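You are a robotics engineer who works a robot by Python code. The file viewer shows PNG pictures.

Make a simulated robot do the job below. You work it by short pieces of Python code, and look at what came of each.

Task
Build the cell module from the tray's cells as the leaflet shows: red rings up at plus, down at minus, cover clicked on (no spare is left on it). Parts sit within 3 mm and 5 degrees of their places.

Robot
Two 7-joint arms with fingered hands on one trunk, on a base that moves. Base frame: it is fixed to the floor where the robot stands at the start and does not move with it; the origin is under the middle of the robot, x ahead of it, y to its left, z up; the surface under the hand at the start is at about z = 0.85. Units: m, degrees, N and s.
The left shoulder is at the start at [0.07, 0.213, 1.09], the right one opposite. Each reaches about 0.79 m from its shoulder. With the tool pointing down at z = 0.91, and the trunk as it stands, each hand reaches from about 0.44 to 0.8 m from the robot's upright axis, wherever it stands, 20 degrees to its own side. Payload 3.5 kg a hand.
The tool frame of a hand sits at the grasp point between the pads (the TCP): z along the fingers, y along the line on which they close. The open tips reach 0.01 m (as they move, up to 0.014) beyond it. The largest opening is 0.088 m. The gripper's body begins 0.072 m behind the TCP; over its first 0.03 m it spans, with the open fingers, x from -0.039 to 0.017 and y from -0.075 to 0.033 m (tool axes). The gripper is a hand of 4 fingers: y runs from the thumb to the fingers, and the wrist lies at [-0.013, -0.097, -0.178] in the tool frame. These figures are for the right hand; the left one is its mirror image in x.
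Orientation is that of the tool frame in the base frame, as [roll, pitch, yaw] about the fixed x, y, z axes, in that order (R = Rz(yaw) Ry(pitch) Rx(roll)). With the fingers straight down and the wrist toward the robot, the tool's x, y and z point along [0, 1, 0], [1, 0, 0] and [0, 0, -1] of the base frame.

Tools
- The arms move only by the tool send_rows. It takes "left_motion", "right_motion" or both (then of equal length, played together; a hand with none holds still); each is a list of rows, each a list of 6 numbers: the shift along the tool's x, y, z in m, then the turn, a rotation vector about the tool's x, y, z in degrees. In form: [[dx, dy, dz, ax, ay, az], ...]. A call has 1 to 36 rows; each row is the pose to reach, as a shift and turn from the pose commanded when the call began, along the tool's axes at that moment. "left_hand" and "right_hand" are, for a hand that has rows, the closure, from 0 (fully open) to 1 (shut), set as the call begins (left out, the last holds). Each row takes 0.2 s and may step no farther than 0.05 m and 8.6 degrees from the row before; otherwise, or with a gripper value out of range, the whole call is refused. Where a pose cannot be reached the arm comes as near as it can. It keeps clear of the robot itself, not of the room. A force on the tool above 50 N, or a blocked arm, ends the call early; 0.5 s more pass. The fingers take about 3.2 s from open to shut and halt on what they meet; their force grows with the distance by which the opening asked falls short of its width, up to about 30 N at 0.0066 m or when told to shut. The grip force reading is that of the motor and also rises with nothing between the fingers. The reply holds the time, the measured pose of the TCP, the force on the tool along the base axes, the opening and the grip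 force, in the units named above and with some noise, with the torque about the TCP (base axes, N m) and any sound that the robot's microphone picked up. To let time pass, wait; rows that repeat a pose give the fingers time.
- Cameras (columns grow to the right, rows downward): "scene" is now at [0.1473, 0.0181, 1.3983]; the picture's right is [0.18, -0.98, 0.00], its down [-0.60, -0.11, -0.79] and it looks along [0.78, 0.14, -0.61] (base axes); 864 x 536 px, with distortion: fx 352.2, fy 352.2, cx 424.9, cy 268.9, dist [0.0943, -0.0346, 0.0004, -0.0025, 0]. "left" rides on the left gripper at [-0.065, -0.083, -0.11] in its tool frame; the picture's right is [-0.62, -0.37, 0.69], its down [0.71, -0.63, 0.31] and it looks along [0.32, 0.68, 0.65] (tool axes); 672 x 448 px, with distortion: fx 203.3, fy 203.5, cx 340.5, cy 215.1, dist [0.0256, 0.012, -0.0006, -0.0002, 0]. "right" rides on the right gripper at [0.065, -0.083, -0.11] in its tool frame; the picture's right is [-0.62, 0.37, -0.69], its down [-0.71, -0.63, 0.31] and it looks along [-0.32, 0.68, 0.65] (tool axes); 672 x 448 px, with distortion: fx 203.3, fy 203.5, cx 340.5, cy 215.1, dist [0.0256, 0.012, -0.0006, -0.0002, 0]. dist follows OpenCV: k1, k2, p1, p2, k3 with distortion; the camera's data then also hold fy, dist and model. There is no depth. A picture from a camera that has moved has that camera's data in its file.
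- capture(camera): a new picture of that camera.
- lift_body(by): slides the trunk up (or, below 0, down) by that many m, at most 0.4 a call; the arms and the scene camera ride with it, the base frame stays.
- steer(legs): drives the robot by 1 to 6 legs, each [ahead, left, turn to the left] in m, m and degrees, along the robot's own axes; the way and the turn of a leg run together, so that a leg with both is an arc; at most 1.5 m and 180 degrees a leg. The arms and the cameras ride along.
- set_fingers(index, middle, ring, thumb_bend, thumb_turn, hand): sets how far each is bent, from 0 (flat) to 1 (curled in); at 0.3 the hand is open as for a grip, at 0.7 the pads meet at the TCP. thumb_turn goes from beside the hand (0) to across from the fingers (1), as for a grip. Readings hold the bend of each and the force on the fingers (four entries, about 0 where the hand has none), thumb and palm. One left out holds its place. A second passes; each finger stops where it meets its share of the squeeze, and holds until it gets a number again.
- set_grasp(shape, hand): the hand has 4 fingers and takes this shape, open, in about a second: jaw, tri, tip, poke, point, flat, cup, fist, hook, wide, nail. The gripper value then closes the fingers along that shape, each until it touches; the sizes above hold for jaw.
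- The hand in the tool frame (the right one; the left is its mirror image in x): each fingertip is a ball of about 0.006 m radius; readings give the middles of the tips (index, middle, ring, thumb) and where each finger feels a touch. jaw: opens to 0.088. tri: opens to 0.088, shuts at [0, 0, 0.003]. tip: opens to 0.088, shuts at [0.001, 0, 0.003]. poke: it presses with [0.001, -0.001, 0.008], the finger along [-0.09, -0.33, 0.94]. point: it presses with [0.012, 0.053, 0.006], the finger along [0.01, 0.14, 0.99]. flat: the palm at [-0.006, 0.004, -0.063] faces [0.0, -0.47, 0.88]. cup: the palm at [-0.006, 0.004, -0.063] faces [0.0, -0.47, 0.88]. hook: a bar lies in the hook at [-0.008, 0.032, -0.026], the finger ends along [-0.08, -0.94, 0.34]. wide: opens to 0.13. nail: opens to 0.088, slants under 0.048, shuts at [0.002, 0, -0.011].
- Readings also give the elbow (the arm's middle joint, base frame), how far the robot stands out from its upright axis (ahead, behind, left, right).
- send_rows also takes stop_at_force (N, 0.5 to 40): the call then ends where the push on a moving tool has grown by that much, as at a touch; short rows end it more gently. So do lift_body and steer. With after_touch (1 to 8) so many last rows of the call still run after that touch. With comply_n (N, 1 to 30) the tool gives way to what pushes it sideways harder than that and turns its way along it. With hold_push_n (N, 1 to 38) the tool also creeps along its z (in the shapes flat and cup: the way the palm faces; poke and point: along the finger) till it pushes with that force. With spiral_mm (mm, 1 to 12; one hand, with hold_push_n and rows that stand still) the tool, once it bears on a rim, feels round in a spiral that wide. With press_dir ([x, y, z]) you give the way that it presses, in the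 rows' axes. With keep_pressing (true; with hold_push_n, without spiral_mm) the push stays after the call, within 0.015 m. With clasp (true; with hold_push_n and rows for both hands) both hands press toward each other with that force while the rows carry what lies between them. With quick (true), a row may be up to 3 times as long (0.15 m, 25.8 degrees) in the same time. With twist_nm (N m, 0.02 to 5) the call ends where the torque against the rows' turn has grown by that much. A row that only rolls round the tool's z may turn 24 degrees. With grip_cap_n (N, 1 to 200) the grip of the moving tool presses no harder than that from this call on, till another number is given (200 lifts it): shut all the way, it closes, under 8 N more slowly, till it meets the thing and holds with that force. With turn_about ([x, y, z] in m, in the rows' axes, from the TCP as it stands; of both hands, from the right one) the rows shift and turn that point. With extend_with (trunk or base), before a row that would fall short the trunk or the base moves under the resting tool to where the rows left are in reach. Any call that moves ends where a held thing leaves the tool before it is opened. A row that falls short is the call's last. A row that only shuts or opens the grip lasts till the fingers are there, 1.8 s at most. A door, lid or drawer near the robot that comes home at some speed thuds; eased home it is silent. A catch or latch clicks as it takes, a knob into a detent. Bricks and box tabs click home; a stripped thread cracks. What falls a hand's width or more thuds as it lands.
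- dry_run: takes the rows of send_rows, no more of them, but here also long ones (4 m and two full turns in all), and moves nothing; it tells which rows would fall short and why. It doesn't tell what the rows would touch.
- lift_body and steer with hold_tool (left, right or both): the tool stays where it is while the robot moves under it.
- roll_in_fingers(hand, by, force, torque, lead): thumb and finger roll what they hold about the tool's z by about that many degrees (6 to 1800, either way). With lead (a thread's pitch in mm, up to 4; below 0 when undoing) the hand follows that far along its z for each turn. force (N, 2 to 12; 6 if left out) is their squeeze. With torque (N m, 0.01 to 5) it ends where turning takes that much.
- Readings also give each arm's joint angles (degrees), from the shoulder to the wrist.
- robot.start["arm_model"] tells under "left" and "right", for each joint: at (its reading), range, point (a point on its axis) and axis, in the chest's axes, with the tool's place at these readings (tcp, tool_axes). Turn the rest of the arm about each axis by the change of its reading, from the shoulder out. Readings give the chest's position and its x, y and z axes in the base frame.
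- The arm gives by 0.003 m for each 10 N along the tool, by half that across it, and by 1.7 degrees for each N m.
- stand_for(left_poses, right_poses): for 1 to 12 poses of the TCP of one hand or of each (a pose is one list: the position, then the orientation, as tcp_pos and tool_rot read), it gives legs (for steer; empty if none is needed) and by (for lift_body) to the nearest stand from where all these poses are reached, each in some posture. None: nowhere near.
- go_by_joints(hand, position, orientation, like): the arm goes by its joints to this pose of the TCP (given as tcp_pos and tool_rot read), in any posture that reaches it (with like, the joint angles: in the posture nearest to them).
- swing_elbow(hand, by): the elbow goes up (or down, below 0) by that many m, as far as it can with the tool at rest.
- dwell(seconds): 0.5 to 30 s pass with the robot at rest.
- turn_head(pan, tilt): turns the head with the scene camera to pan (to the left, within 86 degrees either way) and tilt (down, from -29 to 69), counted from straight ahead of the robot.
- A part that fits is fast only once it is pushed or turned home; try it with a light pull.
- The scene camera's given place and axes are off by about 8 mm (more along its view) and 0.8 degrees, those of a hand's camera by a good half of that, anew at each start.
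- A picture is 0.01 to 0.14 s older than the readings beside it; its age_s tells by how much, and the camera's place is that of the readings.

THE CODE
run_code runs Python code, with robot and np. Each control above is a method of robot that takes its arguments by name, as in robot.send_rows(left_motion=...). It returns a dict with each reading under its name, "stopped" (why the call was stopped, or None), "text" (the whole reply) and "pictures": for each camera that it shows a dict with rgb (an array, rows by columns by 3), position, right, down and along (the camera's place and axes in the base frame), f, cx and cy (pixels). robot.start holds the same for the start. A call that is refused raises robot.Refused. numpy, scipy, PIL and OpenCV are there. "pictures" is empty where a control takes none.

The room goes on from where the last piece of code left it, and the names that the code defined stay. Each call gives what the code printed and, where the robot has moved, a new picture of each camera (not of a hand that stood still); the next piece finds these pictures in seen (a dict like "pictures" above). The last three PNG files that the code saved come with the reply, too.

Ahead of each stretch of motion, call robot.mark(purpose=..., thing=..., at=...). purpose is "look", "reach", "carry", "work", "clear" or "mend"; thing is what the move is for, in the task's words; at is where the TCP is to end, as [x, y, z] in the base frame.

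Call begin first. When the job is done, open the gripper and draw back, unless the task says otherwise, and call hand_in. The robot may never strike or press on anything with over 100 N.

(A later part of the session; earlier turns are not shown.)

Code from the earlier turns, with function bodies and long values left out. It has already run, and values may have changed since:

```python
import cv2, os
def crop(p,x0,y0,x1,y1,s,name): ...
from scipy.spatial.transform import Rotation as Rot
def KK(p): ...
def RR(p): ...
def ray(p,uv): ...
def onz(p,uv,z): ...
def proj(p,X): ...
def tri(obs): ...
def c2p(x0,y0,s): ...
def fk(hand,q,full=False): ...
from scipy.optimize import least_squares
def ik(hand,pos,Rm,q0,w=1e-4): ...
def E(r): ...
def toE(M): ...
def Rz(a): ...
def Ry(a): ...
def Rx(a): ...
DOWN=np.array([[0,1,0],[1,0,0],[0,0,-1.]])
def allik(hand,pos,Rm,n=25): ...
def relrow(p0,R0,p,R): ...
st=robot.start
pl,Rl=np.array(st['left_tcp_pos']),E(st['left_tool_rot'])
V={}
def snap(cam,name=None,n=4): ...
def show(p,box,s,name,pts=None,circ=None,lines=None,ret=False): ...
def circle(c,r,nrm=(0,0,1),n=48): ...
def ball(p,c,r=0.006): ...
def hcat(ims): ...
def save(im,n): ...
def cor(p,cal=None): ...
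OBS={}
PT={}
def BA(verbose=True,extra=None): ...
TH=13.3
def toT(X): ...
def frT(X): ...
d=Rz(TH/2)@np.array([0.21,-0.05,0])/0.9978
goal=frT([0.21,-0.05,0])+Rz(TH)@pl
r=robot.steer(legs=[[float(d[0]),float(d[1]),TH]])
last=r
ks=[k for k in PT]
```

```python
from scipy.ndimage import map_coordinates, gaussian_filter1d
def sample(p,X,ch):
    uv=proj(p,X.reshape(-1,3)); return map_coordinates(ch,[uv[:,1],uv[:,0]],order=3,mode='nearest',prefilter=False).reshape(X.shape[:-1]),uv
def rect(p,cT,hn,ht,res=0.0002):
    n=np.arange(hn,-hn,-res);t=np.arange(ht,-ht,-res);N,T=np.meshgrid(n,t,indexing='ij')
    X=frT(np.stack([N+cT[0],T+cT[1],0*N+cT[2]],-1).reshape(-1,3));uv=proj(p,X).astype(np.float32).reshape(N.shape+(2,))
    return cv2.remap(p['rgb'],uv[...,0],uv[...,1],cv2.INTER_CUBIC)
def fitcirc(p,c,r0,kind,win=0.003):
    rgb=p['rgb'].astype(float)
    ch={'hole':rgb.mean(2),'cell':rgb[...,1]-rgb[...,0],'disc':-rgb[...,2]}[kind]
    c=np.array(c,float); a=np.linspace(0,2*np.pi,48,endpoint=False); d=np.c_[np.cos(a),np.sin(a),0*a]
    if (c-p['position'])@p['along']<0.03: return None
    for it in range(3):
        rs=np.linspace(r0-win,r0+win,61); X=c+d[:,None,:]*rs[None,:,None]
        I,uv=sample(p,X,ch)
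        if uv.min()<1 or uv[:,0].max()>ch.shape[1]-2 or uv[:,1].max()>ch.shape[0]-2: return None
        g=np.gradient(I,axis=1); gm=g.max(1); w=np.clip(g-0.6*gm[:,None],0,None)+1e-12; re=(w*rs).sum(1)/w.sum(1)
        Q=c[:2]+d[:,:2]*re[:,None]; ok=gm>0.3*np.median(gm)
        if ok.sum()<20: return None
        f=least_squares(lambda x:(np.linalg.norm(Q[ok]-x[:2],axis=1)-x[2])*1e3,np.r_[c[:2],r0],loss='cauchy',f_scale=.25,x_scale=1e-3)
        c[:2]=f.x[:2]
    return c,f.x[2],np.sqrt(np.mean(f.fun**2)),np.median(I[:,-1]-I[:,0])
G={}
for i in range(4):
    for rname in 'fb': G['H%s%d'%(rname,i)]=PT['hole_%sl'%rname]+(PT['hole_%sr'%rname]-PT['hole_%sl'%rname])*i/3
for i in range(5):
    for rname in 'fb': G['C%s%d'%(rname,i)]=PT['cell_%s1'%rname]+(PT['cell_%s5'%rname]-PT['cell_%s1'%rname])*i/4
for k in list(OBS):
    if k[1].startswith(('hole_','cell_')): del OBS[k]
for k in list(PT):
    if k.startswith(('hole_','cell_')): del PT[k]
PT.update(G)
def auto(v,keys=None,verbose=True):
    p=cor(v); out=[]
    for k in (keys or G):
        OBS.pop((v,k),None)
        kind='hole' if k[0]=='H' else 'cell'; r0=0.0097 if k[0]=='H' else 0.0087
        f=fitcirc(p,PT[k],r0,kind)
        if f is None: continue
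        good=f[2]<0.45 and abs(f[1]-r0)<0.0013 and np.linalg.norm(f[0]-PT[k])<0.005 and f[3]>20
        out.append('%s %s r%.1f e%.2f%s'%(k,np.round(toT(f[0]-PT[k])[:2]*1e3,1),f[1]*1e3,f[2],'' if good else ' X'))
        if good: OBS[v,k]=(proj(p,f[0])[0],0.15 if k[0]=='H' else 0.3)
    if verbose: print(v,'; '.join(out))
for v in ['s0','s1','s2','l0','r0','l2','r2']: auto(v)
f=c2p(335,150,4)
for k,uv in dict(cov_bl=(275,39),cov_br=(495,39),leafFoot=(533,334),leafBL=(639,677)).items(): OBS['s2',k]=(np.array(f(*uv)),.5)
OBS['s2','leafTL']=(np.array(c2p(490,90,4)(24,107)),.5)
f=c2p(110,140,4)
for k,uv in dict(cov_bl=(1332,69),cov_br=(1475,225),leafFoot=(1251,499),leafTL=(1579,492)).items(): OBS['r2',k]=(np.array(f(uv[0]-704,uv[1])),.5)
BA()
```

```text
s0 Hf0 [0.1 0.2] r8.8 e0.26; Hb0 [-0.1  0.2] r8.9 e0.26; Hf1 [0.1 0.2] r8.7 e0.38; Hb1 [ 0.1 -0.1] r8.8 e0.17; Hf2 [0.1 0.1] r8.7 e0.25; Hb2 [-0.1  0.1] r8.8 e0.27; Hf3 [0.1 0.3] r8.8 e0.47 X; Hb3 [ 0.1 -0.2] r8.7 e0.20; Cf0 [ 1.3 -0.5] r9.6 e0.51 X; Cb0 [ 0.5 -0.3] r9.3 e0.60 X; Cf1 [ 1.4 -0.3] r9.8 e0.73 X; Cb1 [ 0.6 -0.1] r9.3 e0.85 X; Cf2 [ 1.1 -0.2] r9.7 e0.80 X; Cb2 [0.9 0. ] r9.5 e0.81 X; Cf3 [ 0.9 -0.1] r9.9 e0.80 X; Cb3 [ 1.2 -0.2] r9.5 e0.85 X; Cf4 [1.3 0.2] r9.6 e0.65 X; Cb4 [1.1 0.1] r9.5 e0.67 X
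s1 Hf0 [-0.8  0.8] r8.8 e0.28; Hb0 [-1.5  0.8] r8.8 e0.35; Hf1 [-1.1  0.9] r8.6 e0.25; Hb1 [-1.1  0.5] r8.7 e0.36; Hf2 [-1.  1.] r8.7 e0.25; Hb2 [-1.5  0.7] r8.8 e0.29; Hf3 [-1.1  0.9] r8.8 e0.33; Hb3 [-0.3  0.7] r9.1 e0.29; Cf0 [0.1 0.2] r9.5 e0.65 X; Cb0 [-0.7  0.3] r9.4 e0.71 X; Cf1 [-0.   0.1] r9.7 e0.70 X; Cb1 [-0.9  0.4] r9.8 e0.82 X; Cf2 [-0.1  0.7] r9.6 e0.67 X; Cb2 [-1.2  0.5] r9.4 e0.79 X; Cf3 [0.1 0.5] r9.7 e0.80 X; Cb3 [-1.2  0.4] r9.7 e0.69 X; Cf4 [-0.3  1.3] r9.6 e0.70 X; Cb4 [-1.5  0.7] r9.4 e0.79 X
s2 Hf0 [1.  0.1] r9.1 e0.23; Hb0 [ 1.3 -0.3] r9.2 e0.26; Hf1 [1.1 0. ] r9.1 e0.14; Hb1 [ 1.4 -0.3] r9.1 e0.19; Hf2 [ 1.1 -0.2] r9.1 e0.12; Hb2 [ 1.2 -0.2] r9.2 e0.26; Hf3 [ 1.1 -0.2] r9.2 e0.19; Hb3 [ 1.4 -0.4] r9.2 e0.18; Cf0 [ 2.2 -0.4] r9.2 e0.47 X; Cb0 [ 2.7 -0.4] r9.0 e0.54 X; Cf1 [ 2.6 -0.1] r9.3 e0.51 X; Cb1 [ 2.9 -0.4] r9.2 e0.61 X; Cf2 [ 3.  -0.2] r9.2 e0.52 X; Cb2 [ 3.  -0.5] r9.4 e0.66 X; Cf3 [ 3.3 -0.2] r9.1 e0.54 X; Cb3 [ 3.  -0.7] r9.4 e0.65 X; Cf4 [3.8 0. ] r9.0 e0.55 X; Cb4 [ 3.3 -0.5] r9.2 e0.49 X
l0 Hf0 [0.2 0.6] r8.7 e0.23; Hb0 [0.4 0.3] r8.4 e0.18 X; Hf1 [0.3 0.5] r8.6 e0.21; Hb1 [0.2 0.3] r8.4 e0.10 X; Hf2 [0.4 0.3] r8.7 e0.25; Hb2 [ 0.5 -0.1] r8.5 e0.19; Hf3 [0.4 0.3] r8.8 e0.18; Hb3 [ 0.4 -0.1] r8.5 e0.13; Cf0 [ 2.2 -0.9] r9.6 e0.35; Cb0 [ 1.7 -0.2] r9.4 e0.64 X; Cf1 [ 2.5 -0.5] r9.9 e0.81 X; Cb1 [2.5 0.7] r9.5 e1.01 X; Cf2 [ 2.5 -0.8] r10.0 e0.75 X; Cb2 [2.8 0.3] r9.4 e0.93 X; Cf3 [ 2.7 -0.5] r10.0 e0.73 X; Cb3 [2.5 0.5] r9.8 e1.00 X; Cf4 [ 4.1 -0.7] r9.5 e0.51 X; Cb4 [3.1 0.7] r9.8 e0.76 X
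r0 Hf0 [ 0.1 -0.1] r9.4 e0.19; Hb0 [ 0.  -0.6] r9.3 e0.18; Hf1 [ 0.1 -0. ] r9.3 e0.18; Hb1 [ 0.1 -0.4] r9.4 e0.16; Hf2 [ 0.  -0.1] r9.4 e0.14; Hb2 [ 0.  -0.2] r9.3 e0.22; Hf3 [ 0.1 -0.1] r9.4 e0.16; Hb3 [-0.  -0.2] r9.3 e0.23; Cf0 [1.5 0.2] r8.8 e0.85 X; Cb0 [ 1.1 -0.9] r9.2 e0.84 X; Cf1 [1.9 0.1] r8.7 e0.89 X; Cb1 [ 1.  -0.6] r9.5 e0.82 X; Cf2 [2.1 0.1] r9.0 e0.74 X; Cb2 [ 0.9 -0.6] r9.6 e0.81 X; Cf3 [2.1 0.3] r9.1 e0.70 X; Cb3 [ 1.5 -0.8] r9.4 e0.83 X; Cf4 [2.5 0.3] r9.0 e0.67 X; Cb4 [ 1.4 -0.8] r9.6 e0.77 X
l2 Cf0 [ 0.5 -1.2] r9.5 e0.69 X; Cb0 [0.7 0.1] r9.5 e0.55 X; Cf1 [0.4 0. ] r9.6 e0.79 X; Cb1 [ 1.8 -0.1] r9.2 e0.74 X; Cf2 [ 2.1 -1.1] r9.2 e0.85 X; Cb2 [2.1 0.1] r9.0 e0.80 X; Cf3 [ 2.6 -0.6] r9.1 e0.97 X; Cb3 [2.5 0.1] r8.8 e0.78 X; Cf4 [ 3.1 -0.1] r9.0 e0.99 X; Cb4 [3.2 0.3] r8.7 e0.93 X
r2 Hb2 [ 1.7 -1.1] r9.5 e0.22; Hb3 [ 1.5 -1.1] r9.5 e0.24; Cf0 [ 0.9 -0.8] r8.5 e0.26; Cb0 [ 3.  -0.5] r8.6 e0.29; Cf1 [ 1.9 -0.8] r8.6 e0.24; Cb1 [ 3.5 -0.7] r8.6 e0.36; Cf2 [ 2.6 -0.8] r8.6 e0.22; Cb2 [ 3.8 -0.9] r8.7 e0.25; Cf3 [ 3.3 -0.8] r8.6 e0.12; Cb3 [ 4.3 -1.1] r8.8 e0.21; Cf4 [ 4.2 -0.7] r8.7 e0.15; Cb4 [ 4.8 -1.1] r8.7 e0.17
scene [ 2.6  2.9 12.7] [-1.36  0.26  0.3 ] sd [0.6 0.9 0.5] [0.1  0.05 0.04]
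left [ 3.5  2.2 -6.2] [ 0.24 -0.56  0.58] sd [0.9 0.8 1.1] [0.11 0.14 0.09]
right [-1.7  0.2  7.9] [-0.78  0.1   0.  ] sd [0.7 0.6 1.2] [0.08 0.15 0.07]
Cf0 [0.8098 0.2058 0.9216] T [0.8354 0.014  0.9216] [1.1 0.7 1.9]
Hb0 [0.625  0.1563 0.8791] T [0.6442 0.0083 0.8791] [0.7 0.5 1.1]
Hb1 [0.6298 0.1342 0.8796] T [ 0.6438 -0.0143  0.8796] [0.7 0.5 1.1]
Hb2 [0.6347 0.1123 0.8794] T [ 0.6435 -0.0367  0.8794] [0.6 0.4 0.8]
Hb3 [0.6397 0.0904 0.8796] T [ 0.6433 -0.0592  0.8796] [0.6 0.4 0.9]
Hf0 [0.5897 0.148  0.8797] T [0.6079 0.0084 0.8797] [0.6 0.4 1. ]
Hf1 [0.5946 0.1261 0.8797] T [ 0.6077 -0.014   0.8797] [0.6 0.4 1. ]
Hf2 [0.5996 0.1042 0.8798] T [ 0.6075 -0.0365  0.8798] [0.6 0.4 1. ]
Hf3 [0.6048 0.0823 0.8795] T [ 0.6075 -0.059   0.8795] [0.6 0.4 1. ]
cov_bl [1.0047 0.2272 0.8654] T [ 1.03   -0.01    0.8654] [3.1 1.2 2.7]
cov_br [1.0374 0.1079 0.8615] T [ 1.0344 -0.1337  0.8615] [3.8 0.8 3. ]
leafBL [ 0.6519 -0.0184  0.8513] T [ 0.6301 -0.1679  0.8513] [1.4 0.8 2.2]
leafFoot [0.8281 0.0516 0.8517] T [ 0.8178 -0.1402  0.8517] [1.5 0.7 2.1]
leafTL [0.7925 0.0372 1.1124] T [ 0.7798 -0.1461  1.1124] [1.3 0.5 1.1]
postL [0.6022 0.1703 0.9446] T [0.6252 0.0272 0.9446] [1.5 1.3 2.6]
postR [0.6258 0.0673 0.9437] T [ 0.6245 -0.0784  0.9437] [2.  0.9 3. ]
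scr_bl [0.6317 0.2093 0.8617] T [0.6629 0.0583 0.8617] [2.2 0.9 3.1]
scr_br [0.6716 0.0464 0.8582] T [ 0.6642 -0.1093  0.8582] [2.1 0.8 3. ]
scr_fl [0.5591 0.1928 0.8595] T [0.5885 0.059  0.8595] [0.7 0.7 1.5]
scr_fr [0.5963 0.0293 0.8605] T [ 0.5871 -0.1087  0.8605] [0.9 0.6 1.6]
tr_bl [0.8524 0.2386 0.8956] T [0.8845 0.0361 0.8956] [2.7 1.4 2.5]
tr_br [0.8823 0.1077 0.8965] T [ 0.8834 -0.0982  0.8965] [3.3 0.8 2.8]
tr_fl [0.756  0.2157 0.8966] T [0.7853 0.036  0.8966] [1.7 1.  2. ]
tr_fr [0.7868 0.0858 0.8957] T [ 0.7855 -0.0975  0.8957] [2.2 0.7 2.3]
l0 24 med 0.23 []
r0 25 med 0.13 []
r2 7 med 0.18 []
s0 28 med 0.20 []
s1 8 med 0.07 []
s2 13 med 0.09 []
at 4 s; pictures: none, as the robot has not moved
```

```python
def fitcirc(p,c,r0,kind,win=0.003):
    rgb=p['rgb'].astype(float)
    ch={'hole':lambda:rgb.mean(2),'cell':lambda:-(rgb[...,0]-.5*rgb[...,1]-.3*rgb[...,2]),'disc':lambda:-rgb[...,2]}[kind]()
    c=np.array(c,float); a=np.linspace(0,2*np.pi,48,endpoint=False); d=np.c_[np.cos(a),np.sin(a),0*a]
    if (c-p['position'])@p['along']<0.03: return None
    for it in range(3):
        rs=np.linspace(r0-win,r0+win,61); X=c+d[:,None,:]*rs[None,:,None]
        I,uv=sample(p,X,ch)
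        if uv.min()<1 or uv[:,0].max()>ch.shape[1]-2 or uv[:,1].max()>ch.shape[0]-2: return None
        g=np.gradient(I,axis=1); gm=g.max(1); w=np.clip(g-0.6*gm[:,None],0,None)+1e-12; re=(w*rs).sum(1)/w.sum(1)
        Q=c[:2]+d[:,:2]*re[:,None]; ok=gm>0.3*np.median(gm)
        if ok.sum()<20: return None
        f=least_squares(lambda x:(np.linalg.norm(Q[ok]-x[:2],axis=1)-x[2])*1e3,np.r_[c[:2],r0],loss='cauchy',f_scale=.25,x_scale=1e-3)
        c[:2]=f.x[:2]
    return c,f.x[2],np.sqrt(np.mean(f.fun**2)),np.median(I[:,-1]-I[:,0])
for v in ['s0','s1','s2','l0','r0','l2','r2']: auto(v,[k for k in G if k[0]=='C'])
BA(False)
for k in G: print(k,toT(PT[k]))
```

```text
s0 Cf0 [-1.1 -0.2] r9.7 e0.41; Cb0 [ 1.5 -1.2] r9.3 e0.82 X; Cf1 [ 2.2 -0.9] r9.7 e0.60 X; Cb1 [ 0.9 -0.9] r9.1 e0.88 X; Cf2 [ 1.3 -0.6] r9.7 e0.54 X; Cb2 [ 1.3 -0.7] r9.1 e0.63 X; Cf3 [ 1.3 -0.6] r9.9 e0.62 X; Cb3 [ 1.5 -0.9] r9.4 e0.69 X; Cf4 [ 1.6 -0.3] r9.7 e0.54 X; Cb4 [ 1.6 -1. ] r9.3 e0.45 X
s1 Cf0 [-2.  -0.2] r10.0 e0.60 X; Cb0 [ 1.5 -1.5] r9.3 e0.90 X; Cf1 [ 1.9 -1.1] r9.9 e0.60 X; Cb1 [ 1.  -1.5] r9.6 e0.78 X; Cf2 [ 1.1 -0.7] r9.9 e0.65 X; Cb2 [ 0.6 -1.1] r9.4 e0.70 X; Cf3 [ 1.8 -0.9] r9.9 e0.60 X; Cb3 [ 0.4 -1. ] r9.4 e0.63 X; Cf4 [ 0.9 -0.4] r9.9 e0.56 X; Cb4 [-0.1 -1. ] r9.5 e0.63 X
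s2 Cf0 [-0.8 -0.4] r9.6 e0.33; Cb0 [ 3.3 -0.8] r9.7 e0.74 X; Cf1 [ 2.5 -0.9] r9.7 e0.41; Cb1 [ 3.4 -1.1] r9.8 e0.84 X; Cf2 [ 2.7 -0.8] r9.7 e0.53 X; Cb2 [ 3.5 -1.2] r9.9 e0.90 X; Cf3 [ 2.9 -0.8] r9.7 e0.43; Cb3 [ 3.4 -1.1] r9.8 e0.93 X; Cf4 [ 3.2 -0.5] r9.6 e0.36; Cb4 [ 3.5 -0.8] r9.8 e0.85 X
l0 Cf0 [0.2 0.5] r9.6 e0.35; Cb0 [ 1.7 -0.1] r9.1 e0.55 X; Cf1 [ 2.9 -0.8] r9.8 e0.75 X; Cb1 [2.8 0.5] r9.3 e1.03 X; Cf2 [ 2.8 -0.5] r9.8 e0.82 X; Cb2 [3.  0.3] r9.3 e0.98 X; Cf3 [2.9 0.1] r9.8 e0.74 X; Cb3 [2.6 0.4] r9.5 e1.06 X; Cf4 [3.2 0. ] r9.7 e0.34; Cb4 [2.9 0.6] r9.5 e0.81 X
r0 Cf0 [-0.8 -0.7] r9.5 e0.63 X; Cb0 [ 2.8 -1.3] r9.9 e1.07 X; Cf1 [ 1.2 -1.1] r9.0 e0.72 X; Cb1 [ 2.5 -1.5] r10.0 e1.13 X; Cf2 [ 2.3 -0.8] r9.5 e0.56 X; Cb2 [ 3.3 -1.6] r8.9 e1.04 X; Cf3 [ 2.1 -0.8] r9.2 e0.59 X; Cb3 [ 2.1 -1.8] r9.8 e0.94 X; Cf4 [ 2.5 -0.9] r9.7 e0.42; Cb4 [ 2.  -1.5] r9.8 e0.84 X
l2 Cf0 [-3.   1.9] r9.5 e0.64 X; Cb0 [0.8 1.1] r9.8 e0.53 X; Cf1 [0.2 0.9] r10.0 e0.67 X; Cb1 [1.1 1.5] r9.9 e0.71 X; Cf2 [1.3 0.3] r9.5 e0.79 X; Cb2 [1.4 2.1] r9.9 e0.89 X; Cf3 [1.6 0.9] r9.4 e0.77 X; Cb3 [1.8 2.1] r9.8 e0.90 X; Cf4 [2.1 2. ] r9.9 e0.72 X; Cb4 [3.3 1.4] r8.9 e1.05 X
r2 Cf0 [-0.2 -0.1] r8.8 e0.16; Cb0 [ 3.7 -0.6] r9.0 e0.26; Cf1 [ 2.5 -0.7] r8.9 e0.15; Cb1 [ 4.1 -0.8] r9.0 e0.25; Cf2 [ 3.1 -0.7] r8.9 e0.13; Cb2 [ 4.2 -1. ] r9.0 e0.26; Cf3 [ 3.7 -0.7] r8.9 e0.12; Cb3 [ 4.7 -1.1] r9.0 e0.18; Cf4 [ 4.4 -0.5] r8.9 e0.12; Cb4 [ 5.  -1.2] r9.0 e0.21 X
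scene [ 2.6  2.9 12.7] [-1.35  0.26  0.29] sd [0.6 0.9 0.5] [0.09 0.05 0.04]
left [ 3.5  2.2 -6.1] [ 0.24 -0.56  0.58] sd [0.9 0.7 1.1] [0.1  0.14 0.09]
right [-1.7  0.3  7.8] [-0.77  0.11  0.01] sd [0.7 0.6 1.2] [0.08 0.14 0.07]
l0 25 med 0.24 []
r0 26 med 0.13 []
r2 10 med 0.05 []
s0 29 med 0.20 []
s1 8 med 0.07 []
s2 17 med 0.08 []
Hf0 [0.6079 0.0084 0.8798]
Hb0 [0.6443 0.0084 0.8792]
Hf1 [ 0.6077 -0.014   0.8798]
Hb1 [ 0.6438 -0.0143  0.8796]
Hf2 [ 0.6075 -0.0365  0.8799]
Hb2 [ 0.6435 -0.0367  0.8795]
Hf3 [ 0.6075 -0.059   0.8795]
Hb3 [ 0.6434 -0.0592  0.8797]
Cf0 [0.8357 0.014  0.9208]
Cb0 [0.8699 0.0144 0.9213]
Cf1 [ 0.8357 -0.0085  0.9205]
Cb1 [ 0.8692 -0.0079  0.9219]
Cf2 [ 0.8322 -0.0303  0.9212]
Cb2 [ 0.8684 -0.0302  0.9224]
Cf3 [ 0.8354 -0.0536  0.9207]
Cb3 [ 0.8677 -0.0525  0.923 ]
Cf4 [ 0.8353 -0.0761  0.9207]
Cb4 [ 0.867  -0.0749  0.9236]
at 4 s; pictures: none, as the robot has not moved
```

```python
from scipy.spatial.transform import Slerp
for i in range(5):
    PT['Cf%d'%i]=frT([0.8357-.0001*i,0.014-.0225*i,0.9208]);PT['Cb%d'%i]=frT([0.8717-.0001*i,0.0138-.0225*i,0.9208])
MS={'left':[],'right':[]}
def addmount(r,h,p):
    R=E(r[h+'_tool_rot']); MS[h].append((R.T@(p['position']-np.array(r[h+'_tcp_pos'])),R.T@RR(p)))
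for h in MS: addmount(st,h,V[h[0]+'0']);addmount(last,h,V[h[0]+'2'])
def mount(h):
    Mx=np.diag([-1.,1,1]); o='left' if h=='right' else 'right'
    L_=MS[h]+[(Mx@a,Mx@b@Mx) for a,b in MS[o]]
    return np.mean([a for a,b in L_],0),Rot.from_matrix([b for a,b in L_]).mean().as_matrix()
def toolof(p):
    a,b=mount(p['cam']); R=RR(p)@b.T; return toT(p['position']-R@a),Rz(-TH)@R
def pose(h): return toolof(snap(h,n=1))
def D(yaw=0): return Rz(yaw)@DOWN
def rv(R): return np.degrees(Rot.from_matrix(R).as_rotvec())
def dense(way,blend):
    # way: list of (pos,R); rounded corners
    n=len(way); Pp=np.array([w[0] for w in way],float); sl=Slerp(range(n),Rot.from_matrix([w[1] for w in way]))
    Ls=np.maximum(np.linalg.norm(np.diff(Pp,axis=0),axis=1),1e-6)
    at=lambda s:np.array([np.interp(s,range(n),Pp[:,k]) for k in range(3)]).T
    bl=blend if hasattr(blend,'__len__') else [blend]*(n-2)
    ps=[];Rs=[];s0=0
    for i in range(1,n):
        if i<n-1: a=i-min(bl[i-1]/Ls[i-1],.5 if i>1 else .95); b=i+min(bl[i-1]/Ls[i],.5 if i<n-2 else .95)
        else: a=b=i
        s=np.linspace(s0,a,40); ps+=list(at(s)); Rs+=list(sl(s).as_matrix())
        if i<n-1:
            Ra,Ri,Rb=sl(a),sl(i),sl(b); va=(Ra*Ri.inv()).as_rotvec(); vb=(Rb*Ri.inv()).as_rotvec()
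            for u in np.linspace(0,1,30):
                ps.append((1-u)**2*at(a)+2*u*(1-u)*Pp[i]+u*u*at(b)); Rs.append((Rot.from_rotvec((1-u)**2*va+u*u*vb)*Ri).as_matrix())
        s0=b
    return np.array(ps),np.array(Rs)
def timing(ps,Rs,v,w,slow0,slow1,acc):
    dl=np.linalg.norm(np.diff(ps,axis=0),axis=1); da=np.degrees((Rot.from_matrix(Rs[1:])*Rot.from_matrix(Rs[:-1]).inv()).magnitude())
    du=np.maximum(dl/v,da/w)+1e-9; s=np.r_[0,np.cumsum(dl)]; lim=np.ones(len(ps))
    if slow0: lim[s<slow0[0]]=min(1,slow0[1]/v)
    if slow1: lim[s[-1]-s<slow1[0]]=min(1,slow1[1]/v)
    lim[0]=lim[-1]=0.02
    for i in range(1,len(ps)): lim[i]=min(lim[i],np.sqrt(lim[i-1]**2+2*acc*du[i-1]))
    for i in range(len(ps)-2,-1,-1): lim[i]=min(lim[i],np.sqrt(lim[i+1]**2+2*acc*du[i]))
    return np.r_[0,np.cumsum(du/((lim[1:]+lim[:-1])/2))]
def plan(left=None,right=None,v=0.04,w=7.5,blend=0.03,slow0=None,slow1=None,acc=0.45,nmin=1,start=None):
    tr={}
    for h,way in (('left',left),('right',right)):
        if way is None: continue
        p0,R0=(start or {}).get(h) or pose(h); g=lambda x:x.get(h) if isinstance(x,dict) else x
        ps,Rs=dense([(p0,R0)]+list(way),g(blend)); tr[h]=(p0,R0,ps,Rs,timing(ps,Rs,v,w,g(slow0),g(slow1),acc))
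    N=max(nmin,int(np.ceil(max(t[4][-1] for t in tr.values())))); out={}
    for h,(p0,R0,ps,Rs,T) in tr.items():
        ts=np.linspace(0,T[-1],N+1)[1:]; ts[-1]=T[-1]; sl=Slerp(T,Rot.from_matrix(Rs))
        out[h+'_motion']=[relrow(p0,R0,[np.interp(t,T,ps[:,k]) for k in range(3)],sl(t).as_matrix()) for t in ts]
    return out
def report(r,hands):
    global last; last=r
    ex=[l for l in r['text'].split('\n') if not l.startswith(('left_','right_','trunk','robot x','stands','chest','head'))]
    print(' | '.join(ex),'stopped:',r['stopped'])
    for h in hands:
        pc=snap(h,n=1); addmount(r,h,pc); p,R=toolof(pc)
        print(' ',h,'p',p,'z',np.round(R[:,2],3),'y',np.round(R[:,1],3),'F',np.round(toT(r[h+'_wrist_force']),1),'open',r[h+'_opening'],'ff',r[h+'_finger forces'],'q',np.round(r[h+'_joint angles']))
def go(left=None,right=None,lh=None,rh=None,opt=None,dry=False,**kw):
    a=plan(left,right,**kw); hands=[k[:-7] for k in a]
    d=robot.dry_run(**a)['text']
    if dry or 'fall short' in d:
        print(len(list(a.values())[0]),'rows:',d)
        if dry: return
        raise RuntimeError('would fall short')
    if lh is not None: a['left_hand']=float(lh)
    if rh is not None: a['right_hand']=float(rh)
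    r=robot.send_rows(**a,**(opt or {})); report(r,hands); return r
def mark(purpose,thing,pT): robot.mark(purpose=purpose,thing=thing,at=[float(x) for x in np.round(frT(pT),4)])
def clo(o): return 1-o/0.088
HR=Rx(90)@DOWN; HL=Rx(-90)@DOWN
PARK=np.array([0.68,-0.24,1.17])
print(pose('left'),pose('right'))
go(left=[([0.81,0.05,1.04],D(-10)),([0.835,0.012,0.975],D(-10))],right=[(PARK,HR)],dry=True)
```

```text
(array([0.6899, 0.2053, 1.1882]), array([[ 0.0019,  1.    , -0.0026],
       [ 1.    , -0.0019, -0.0002],
       [-0.0002, -0.0026, -1.    ]])) (array([ 0.7566, -0.1157,  1.1628]), array([[ 0.0008,  1.    , -0.0006],
       [ 1.    , -0.0008, -0.0035],
       [-0.0035, -0.0006, -1.    ]]))
15 rows: every row is in reach
left fingertips at the last pose, as now bent (base frame): [[0.86, 0.2, 0.975], [0.861, 0.214, 0.974], [0.86, 0.228, 0.977], [0.761, 0.2, 0.975]]
right fingertips at the last pose, as now bent (base frame): [[0.763, -0.066, 1.175], [0.764, -0.065, 1.161], [0.765, -0.068, 1.147], [0.667, -0.09, 1.17]]
at 4 s; pictures: scene
```

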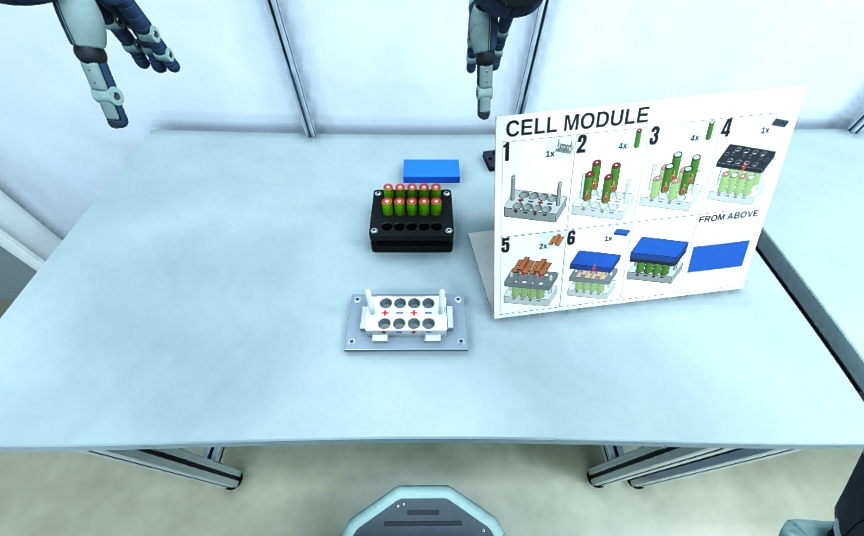

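```python
mark('reach','first cell in the tray',[0.835,0.012,0.965])
r=robot.set_grasp(shape='tri',hand='left')
r=go(left=[([0.82,0.03,1.03],D(-10)),([0.835,0.012,0.965],D(-10))],right=[(PARK,HR)],lh=clo(0.025))
print(r['left_fingertips'],r['left_bend'],r['chest position'],r['robot x, y, heading'])
for c in ['scene','left','right']: snap(c,c[0]+'3')
```

```text
time: 8.7 | left joints allow a turn about the tool's z of: [90.0, -50.0] | right joints allow a turn about the tool's z of: [230.0, -110.0] stopped: None
  left p [0.8368 0.0105 0.9664] z [ 0.003  0.005 -1.   ] y [ 0.985 -0.17   0.002] F [ 0.5 -0.1 -0.9] open 0.0251 ff [0.1, 0.1, 0.1, 0.0, 0.0, 0.1] q [127.  10.  50.  79.  45.  -8. -25.]
  right p [ 0.6799 -0.2415  1.1717] z [0.005 1.    0.   ] y [ 1.    -0.005 -0.004] F [ 0.  -0.4 -0.1] open 0.0877 ff [0.0, 0.0, 0.0, 0.0, 0.0, 0.0] q [127.  86.  68. 120.   8. -20.  10.]
[[-0.0071, 0.0181, 0.0034], [0.0067, 0.0192, 0.0029], [0.0209, -0.0059, -0.0473], [0.0003, -0.0194, 0.0024]] [0.59, 0.59, 0.95, 0.58, 1.0] [0.2209, -0.0011, 1.0896] [0.2205, 0.0007, 13.0]
at 9 s; pictures: scene, right, left
```

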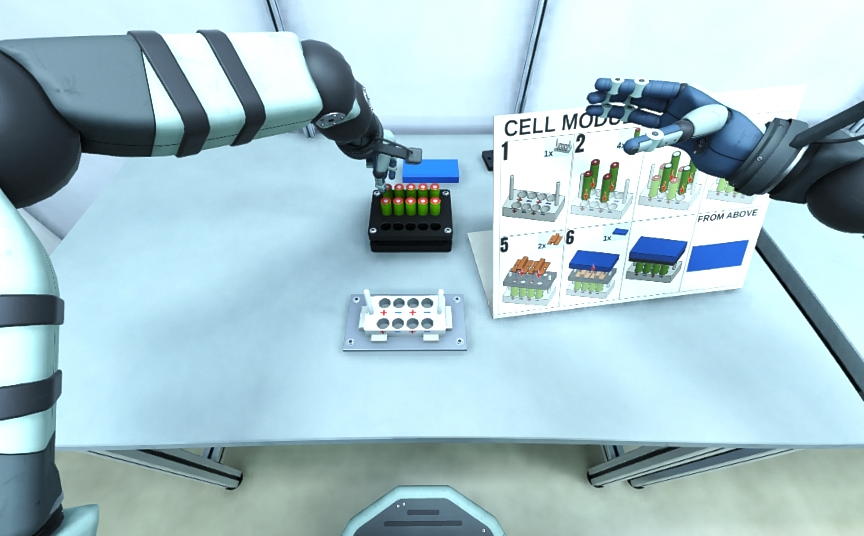

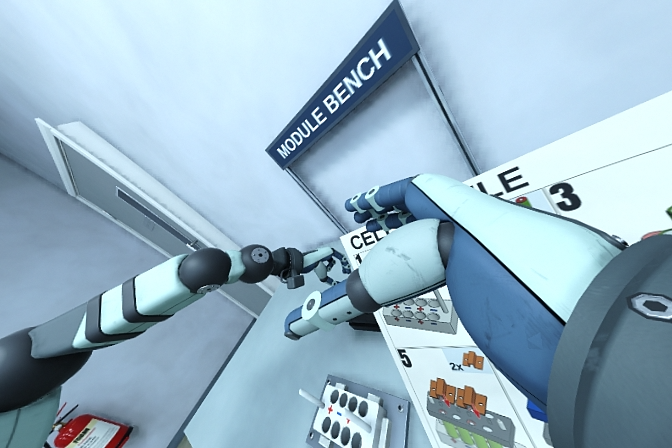

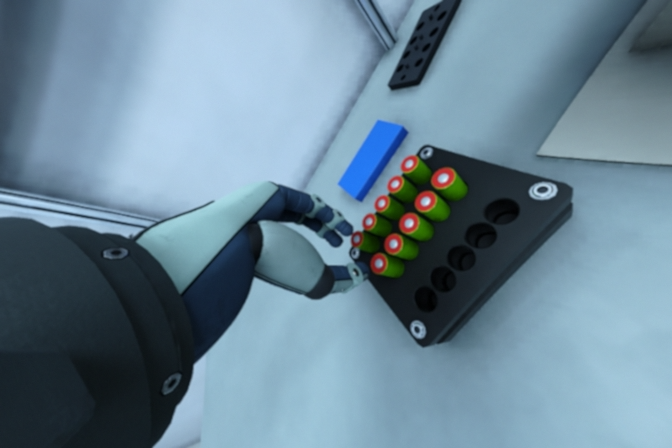

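```python
for v in ['s3','l3','r3']: auto(v)
for v in ['r2']: auto(v)
for k in list(OBS):
    if k[1][0]=='C':
        if k[0] in('s0','s1','s2','s3','l0','r0','l2'): OBS[k]=(OBS[k][0],0.6)
        else: OBS[k]=(OBS[k][0],0.2)
def grid(X):
    # holes level and on a regular grid, cell tops level
    H=np.array([X[k] for k in G if k[0]=='H' and k in X]); C=np.array([X[k] for k in G if k[0]=='C' and k in X])
    return np.r_[(H[:,2]-H[:,2].mean())/1e-4,(C[:,2]-C[:,2].mean())/1e-4]
BA(False,grid)
for k in G: print(k,toT(PT[k]))
def tipsB(r,h,p=None):
    pp,R=toolof(p) if p else pose(h); return frT(pp+np.array(r[h+'_fingertips'])@R.T)
p=cor('l3');t3=tipsB(last,'left')
show(p,(290,130,490,310),6,'a.png',lines=[ball(p,t) for t in t3]+[circle(PT[k],.009) for k in G if k[0]=='C'])
p=cor('s3');q=cor('r3')
save(hcat([show(p,(350,140,450,230),8,'',lines=[ball(p,t) for t in t3],ret=True),show(q,(395,335,505,445),7,'',ret=True)]),'b.png')
```

```text
s3 Hf0 [ 0.1 -0. ] r9.3 e0.19; Hb0 [ 0.2 -0. ] r9.2 e0.21; Hf1 [ 0.1 -0.2] r9.1 e0.15; Hb1 [ 0.1 -0. ] r9.1 e0.21; Hf2 [-0.  -0.1] r9.2 e0.15; Hb2 [ 0.4 -0.2] r9.3 e0.22; Hf3 [ 0.  -0.1] r9.2 e0.17; Hb3 [ 0.1 -0.2] r9.3 e0.23; Cf0 [-0.1 -0.3] r9.7 e0.47 X; Cb0 [4.3 0.2] r9.3 e1.16 X; Cf1 [-0.2 -0.3] r9.7 e0.44; Cb1 [ 2.2 -0.4] r9.8 e0.94 X; Cf2 [ 0.  -0.1] r9.7 e0.46 X; Cb2 [2.4 0. ] r9.9 e0.98 X; Cf3 [ 0.  -0.2] r9.7 e0.50 X; Cb3 [2.4 0. ] r9.8 e0.80 X; Cf4 [ 0.1 -0.2] r9.7 e0.42; Cb4 [2.4 0.2] r9.8 e0.71 X
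l3 Cf0 [0.2 0.7] r9.0 e0.12; Cb0 [2.1 0.6] r8.7 e0.54 X; Cf1 [0.2 0.6] r9.0 e0.08; Cb1 [2.3 0.6] r8.9 e0.24; Cf2 [0.3 0.4] r9.0 e0.07; Cb2 [2.4 0.6] r9.0 e0.22; Cf3 [0.3 0.3] r9.0 e0.08; Cb3 [2.5 0.6] r8.9 e0.23; Cf4 [0.4 0.3] r9.0 e0.09; Cb4 [2.5 0.5] r8.9 e0.24
r3 Hf0 [-0.6  4. ] r9.3 e0.34; Hb0 [-0.6  4.5] r9.4 e0.40; Hf1 [-0.5  3.5] r9.4 e0.29; Hb1 [-0.2  3.8] r9.2 e0.27; Hb2 [0.2 3.7] r9.3 e0.21; Hb3 [0.1 3.2] r9.3 e0.21; Cf0 [ 7.6 -4.9] r8.9 e0.91 X; Cb0 [-3.6 -2.1] r9.4 e1.33 X; Cf1 [-1.9  1.2] r8.8 e1.57 X; Cb1 [ 0.5 -1.2] r8.1 e1.18 X; Cf2 [ 0.4 -3.9] r8.7 e1.51 X; Cb2 [-0.4 -2.1] r9.6 e1.11 X; Cf3 [-0.6  0. ] r8.9 e1.59 X; Cb3 [ 0.9 -3.2] r9.5 e1.47 X; Cf4 [2.4 1.7] r8.4 e1.48 X; Cb4 [-3.3 -3.3] r6.8 e1.32 X
r2 Hb2 [-0. -0.] r9.6 e0.22; Hb3 [-0. -0.] r9.5 e0.24; Cf0 [-0.1  0.1] r8.8 e0.16; Cb0 [2.2 0.2] r9.0 e0.26; Cf1 [0. 0.] r8.9 e0.15; Cb1 [2.3 0.1] r9.0 e0.25; Cf2 [-0.  0.] r9.0 e0.13; Cb2 [2.1 0.1] r9.0 e0.26; Cf3 [-0. -0.] r8.9 e0.12; Cb3 [2.2 0.1] r9.1 e0.18; Cf4 [-0. -0.] r9.0 e0.12; Cb4 [ 2.2 -0. ] r9.1 e0.22
scene [ 2.1  4.  12.2] [-1.2   0.29  0.27] sd [0.5 0.6 0.4] [0.05 0.04 0.04]
left [ 3.3  1.7 -7.2] [ 0.21 -0.61  0.55] sd [0.4 0.4 0.6] [0.06 0.05 0.07]
right [-1.8 -0.3  6. ] [-0.75  0.27 -0.1 ] sd [0.6 0.4 0.3] [0.06 0.09 0.05]
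l0 25 med 0.22 []
l3 9 med 0.04 []
r0 26 med 0.16 []
r2 15 med 0.07 []
r3 6 med 0.10 []
s0 29 med 0.25 []
s1 8 med 0.08 []
s2 17 med 0.11 []
s3 10 med 0.07 []
Hf0 [0.6074 0.0084 0.8812]
Hb0 [0.6435 0.0082 0.8811]
Hf1 [ 0.6073 -0.0141  0.8811]
Hb1 [ 0.6433 -0.0143  0.8811]
Hf2 [ 0.6072 -0.0365  0.8811]
Hb2 [ 0.6432 -0.0367  0.8811]
Hf3 [ 0.6071 -0.059   0.8811]
Hb3 [ 0.6431 -0.0592  0.8811]
Cf0 [0.8355 0.0143 0.9218]
Cb0 [0.8717 0.0138 0.9208]
Cf1 [ 0.8355 -0.0083  0.9217]
Cb1 [ 0.8736 -0.0084  0.9217]
Cf2 [ 0.8354 -0.0309  0.9217]
Cb2 [ 0.8736 -0.0309  0.9217]
Cf3 [ 0.8354 -0.0535  0.9217]
Cb3 [ 0.8736 -0.0534  0.9217]
Cf4 [ 0.8353 -0.076   0.9218]
Cb4 [ 0.8735 -0.076   0.9217]
at 9 s; pictures: a.png, b.png
```

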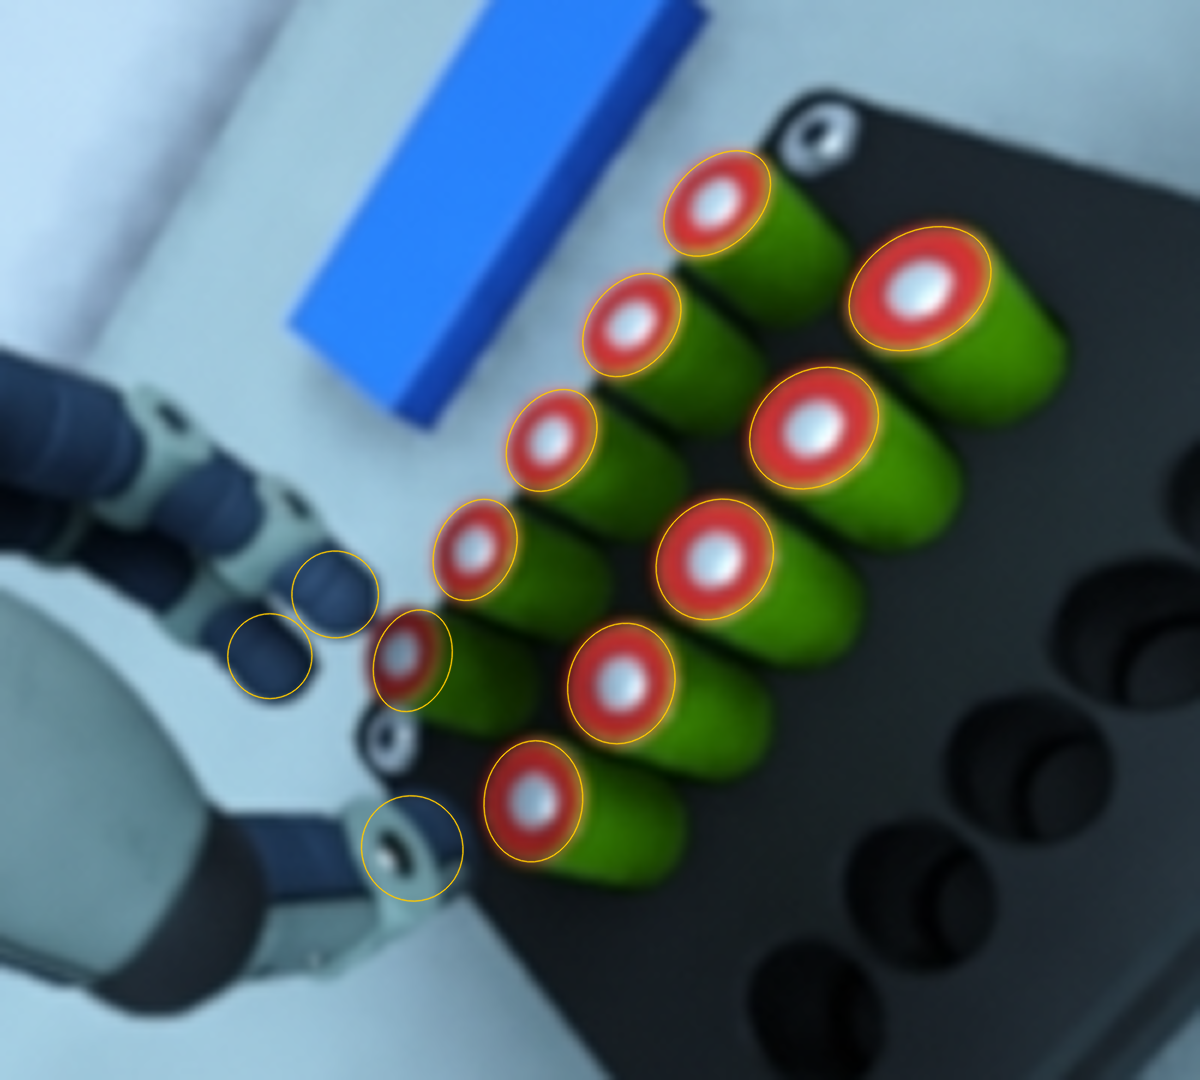

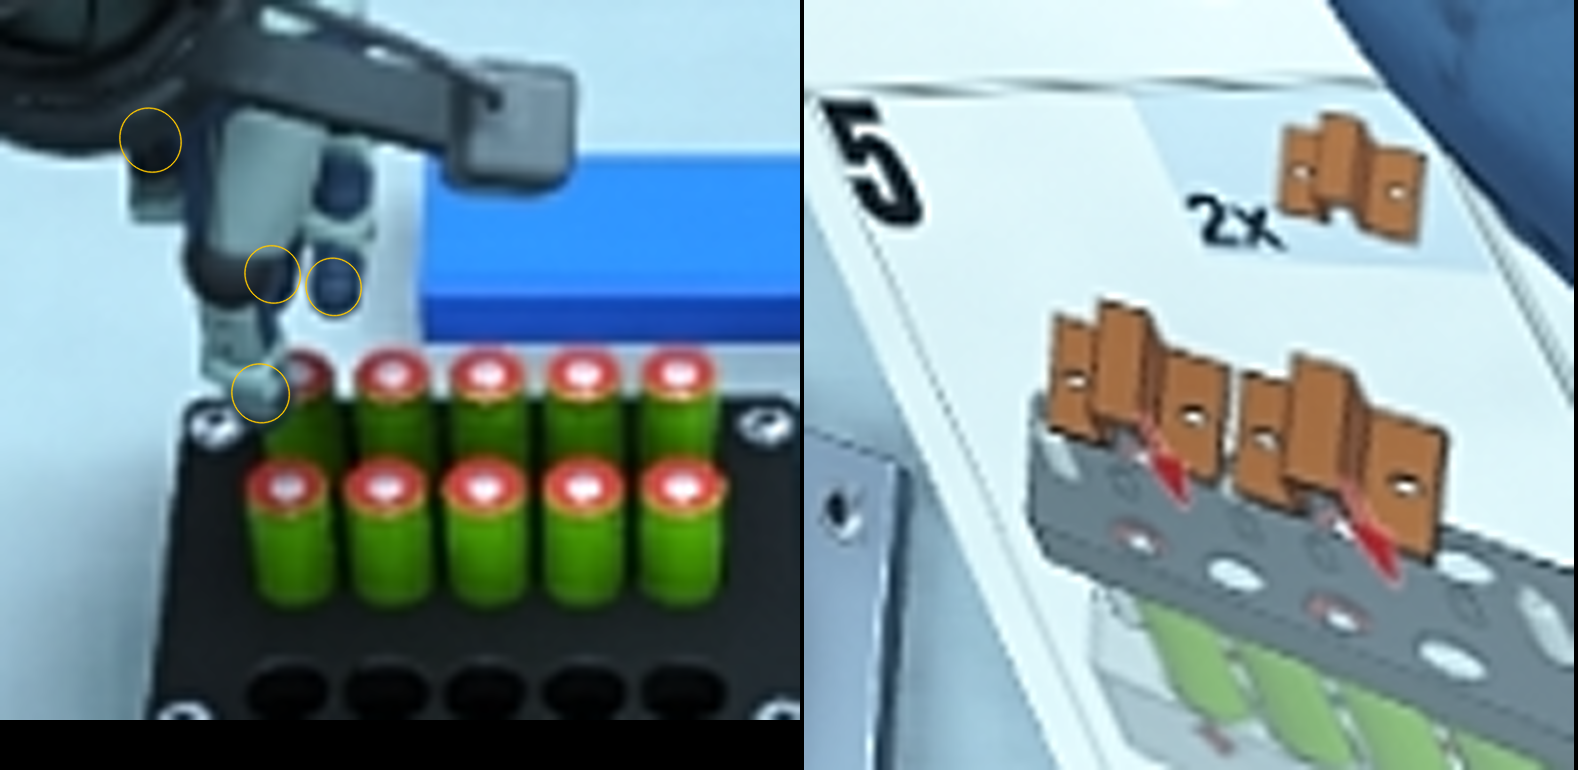

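```python
PT['Cb0']=frT([0.8737,0.0142,0.9217])
pp,R=toolof(V['l3'])
for a,b in [((295,500),(368,226)),((393,855),(283,365))]:
    X,e=tri([(cor('l3'),c2p(290,130,6)(*a)),(cor('s3'),c2p(350,140,8)(*b))]); print(R.T@(toT(X)-pp),e)
CT={k:toT(PT[k]) for k in G}
GOFF=np.array([0,0.0005,-0.0055])  # cell end centre in tool frame
Rg=D(-7); g=CT['Cf0']-Rg@GOFF
mark('reach','first cell in the tray',g)
r=go(left=[(g+[0,0,0.025],Rg),(g,Rg)],lh=clo(0.021),v=0.02,blend=0.008,slow1=(0.018,0.007))
print(g,r['left_fingertips'])
p=cor(snap('left','l4'));t3=tipsB(last,'left')
show(p,(290,130,490,310),6,'a.png',lines=[ball(p,t) for t in t3]+[circle(PT[k],.009) for k in G if k[0]=='C'])
```

```text
[-0.014   0.0261 -0.0068] [array([-0.5, -0.1]), array([0.1, 0.2])]
[-0.0084 -0.0298 -0.0154] [array([ 0.6, -0. ]), array([-0.2, -0.2])]
time: 10.3 | left joints allow a turn about the tool's z of: [90.0, -50.0] stopped: None
  left p [0.835  0.0137 0.9236] z [ 0.012 -0.009 -1.   ] y [ 0.992 -0.122  0.013] F [-0.4  1.2  9.6] open 0.0204 ff [0.1, 9.6, 0.0, 0.0, 0.0, 0.0] q [122.  10.  48.  82.  42.  -2. -22.]
[0.835  0.0144 0.9163] [[-0.0077, 0.0161, 0.0031], [0.0071, 0.0161, 0.0024], [0.0205, -0.0059, -0.0457], [-0.0004, -0.0179, 0.0023]]
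at 10 s; pictures: scene, left, a.png
```

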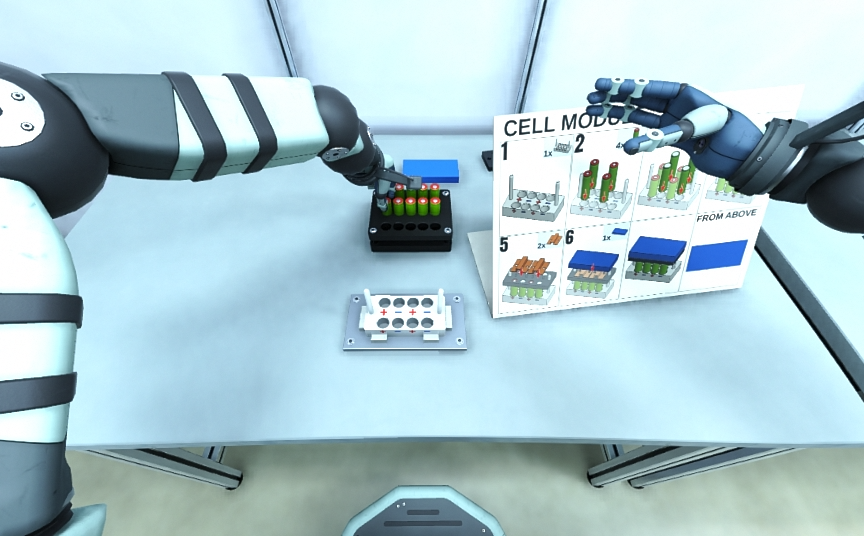

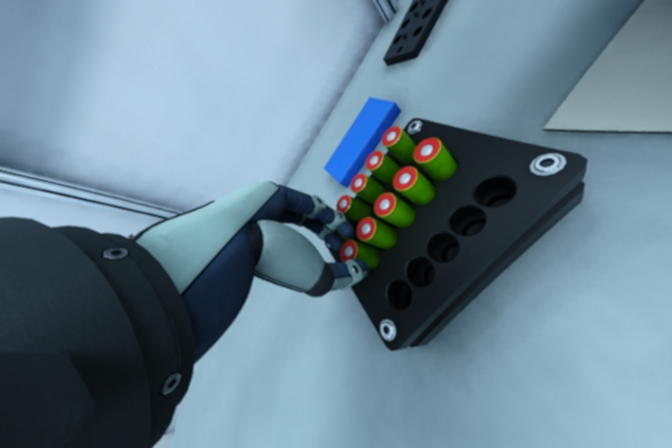

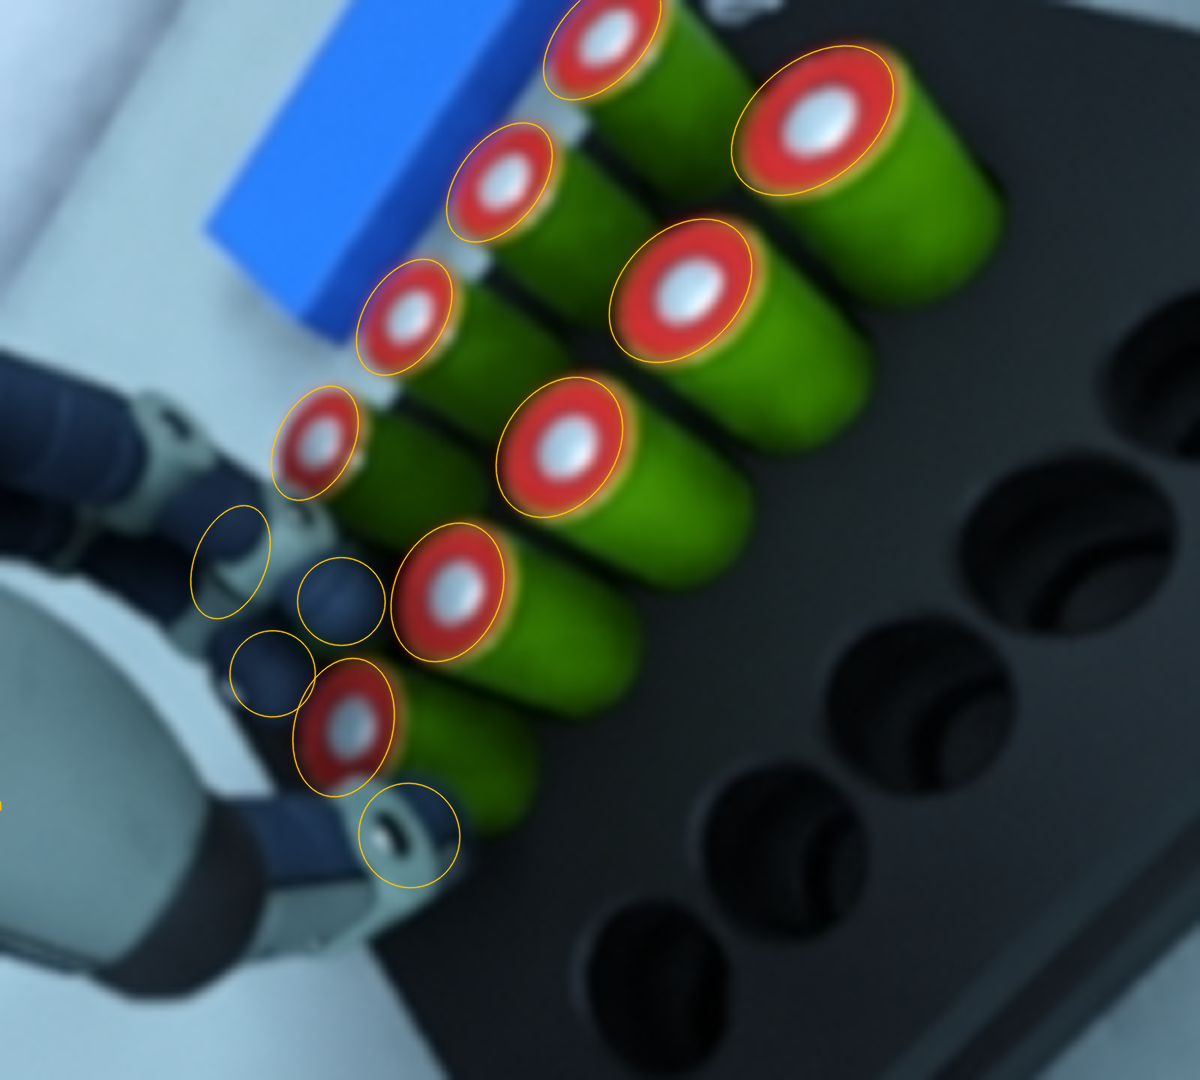

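```python
print(last['text'])
p=cor(snap('scene','s4'));q=cor(snap('right','r4'))
save(hcat([show(p,(350,160,450,240),8,'',lines=[ball(p,t) for t in t3],ret=True),show(q,(270,240,370,330),8,'',lines=[ball(q,t) for t in t3],ret=True)]),'b.png')
show(cor('r3'),(280,230,370,300),10,'a.png')
```

```text
time: 10.3
left_tcp_pos: [0.8089, 0.2061, 0.924]
left_tool_rot: [179.3, 0.6, 96.2]
left_wrist_force: [-0.7, 1.1, 9.6]
left_torque: [0.08, -0.29, 0.05]
left_opening: 0.0204
left_finger_force: 0.1
left_shape: tri
left_bend: [0.6, 0.61, 0.95, 0.6, 1.0]
left_finger forces: [0.1, 9.6, 0.0, 0.0, 0.0, 0.0]
left_fingertips: [[-0.0077, 0.0161, 0.0031], [0.0071, 0.0161, 0.0024], [0.0205, -0.0059, -0.0457], [-0.0004, -0.0179, 0.0023]]
left_touch: [-, [0.0068, 0.0287, 0.0016], -, -]
left_joint angles: [122.3, 10.3, 48.2, 81.7, 42.5, -1.9, -21.5]
left_elbow: [0.482, 0.3119, 1.2316]
right_tcp_pos: [0.7156, -0.0789, 1.1715]
right_tool_rot: [-74.4, -89.9, -2.7]
right_wrist_force: [0.7, 0.4, -0.8]
right_torque: [0.0, 0.03, -0.02]
right_opening: 0.0877
right_finger_force: 0.1
right_shape: jaw
right_bend: [0.3, 0.3, 0.3, 0.3, 0.97]
right_finger forces: [0.0, 0.0, 0.0, 0.1, 0.1, 0.0]
right_fingertips: [[0.0052, 0.049, 0.0019], [-0.0092, 0.0497, 0.0031], [-0.023, 0.0502, -0.0002], [-0.0001, -0.05, 0.0008]]
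right_joint angles: [126.6, 86.5, 67.9, 120.4, 8.1, -19.9, 9.8]
right_elbow: [0.4406, -0.4666, 1.106]
left joints allow a turn about the tool's z of: [90.0, -50.0]
trunk travel left (down, up): [-0.653, 0.187]
robot x, y, heading: [0.2205, 0.0007, 13.0]
stands out: [0.674, 0.265, 0.317, 0.572]
chest position: [0.2178, -0.0009, 1.0887]
chest axes: [[0.9735, 0.2288, -0.0014], [-0.2288, 0.9735, 0.0014], [0.0016, -0.001, 1.0]]
head pan, tilt: [0.0, 52.0]
at 10 s; pictures: b.png, a.png
```

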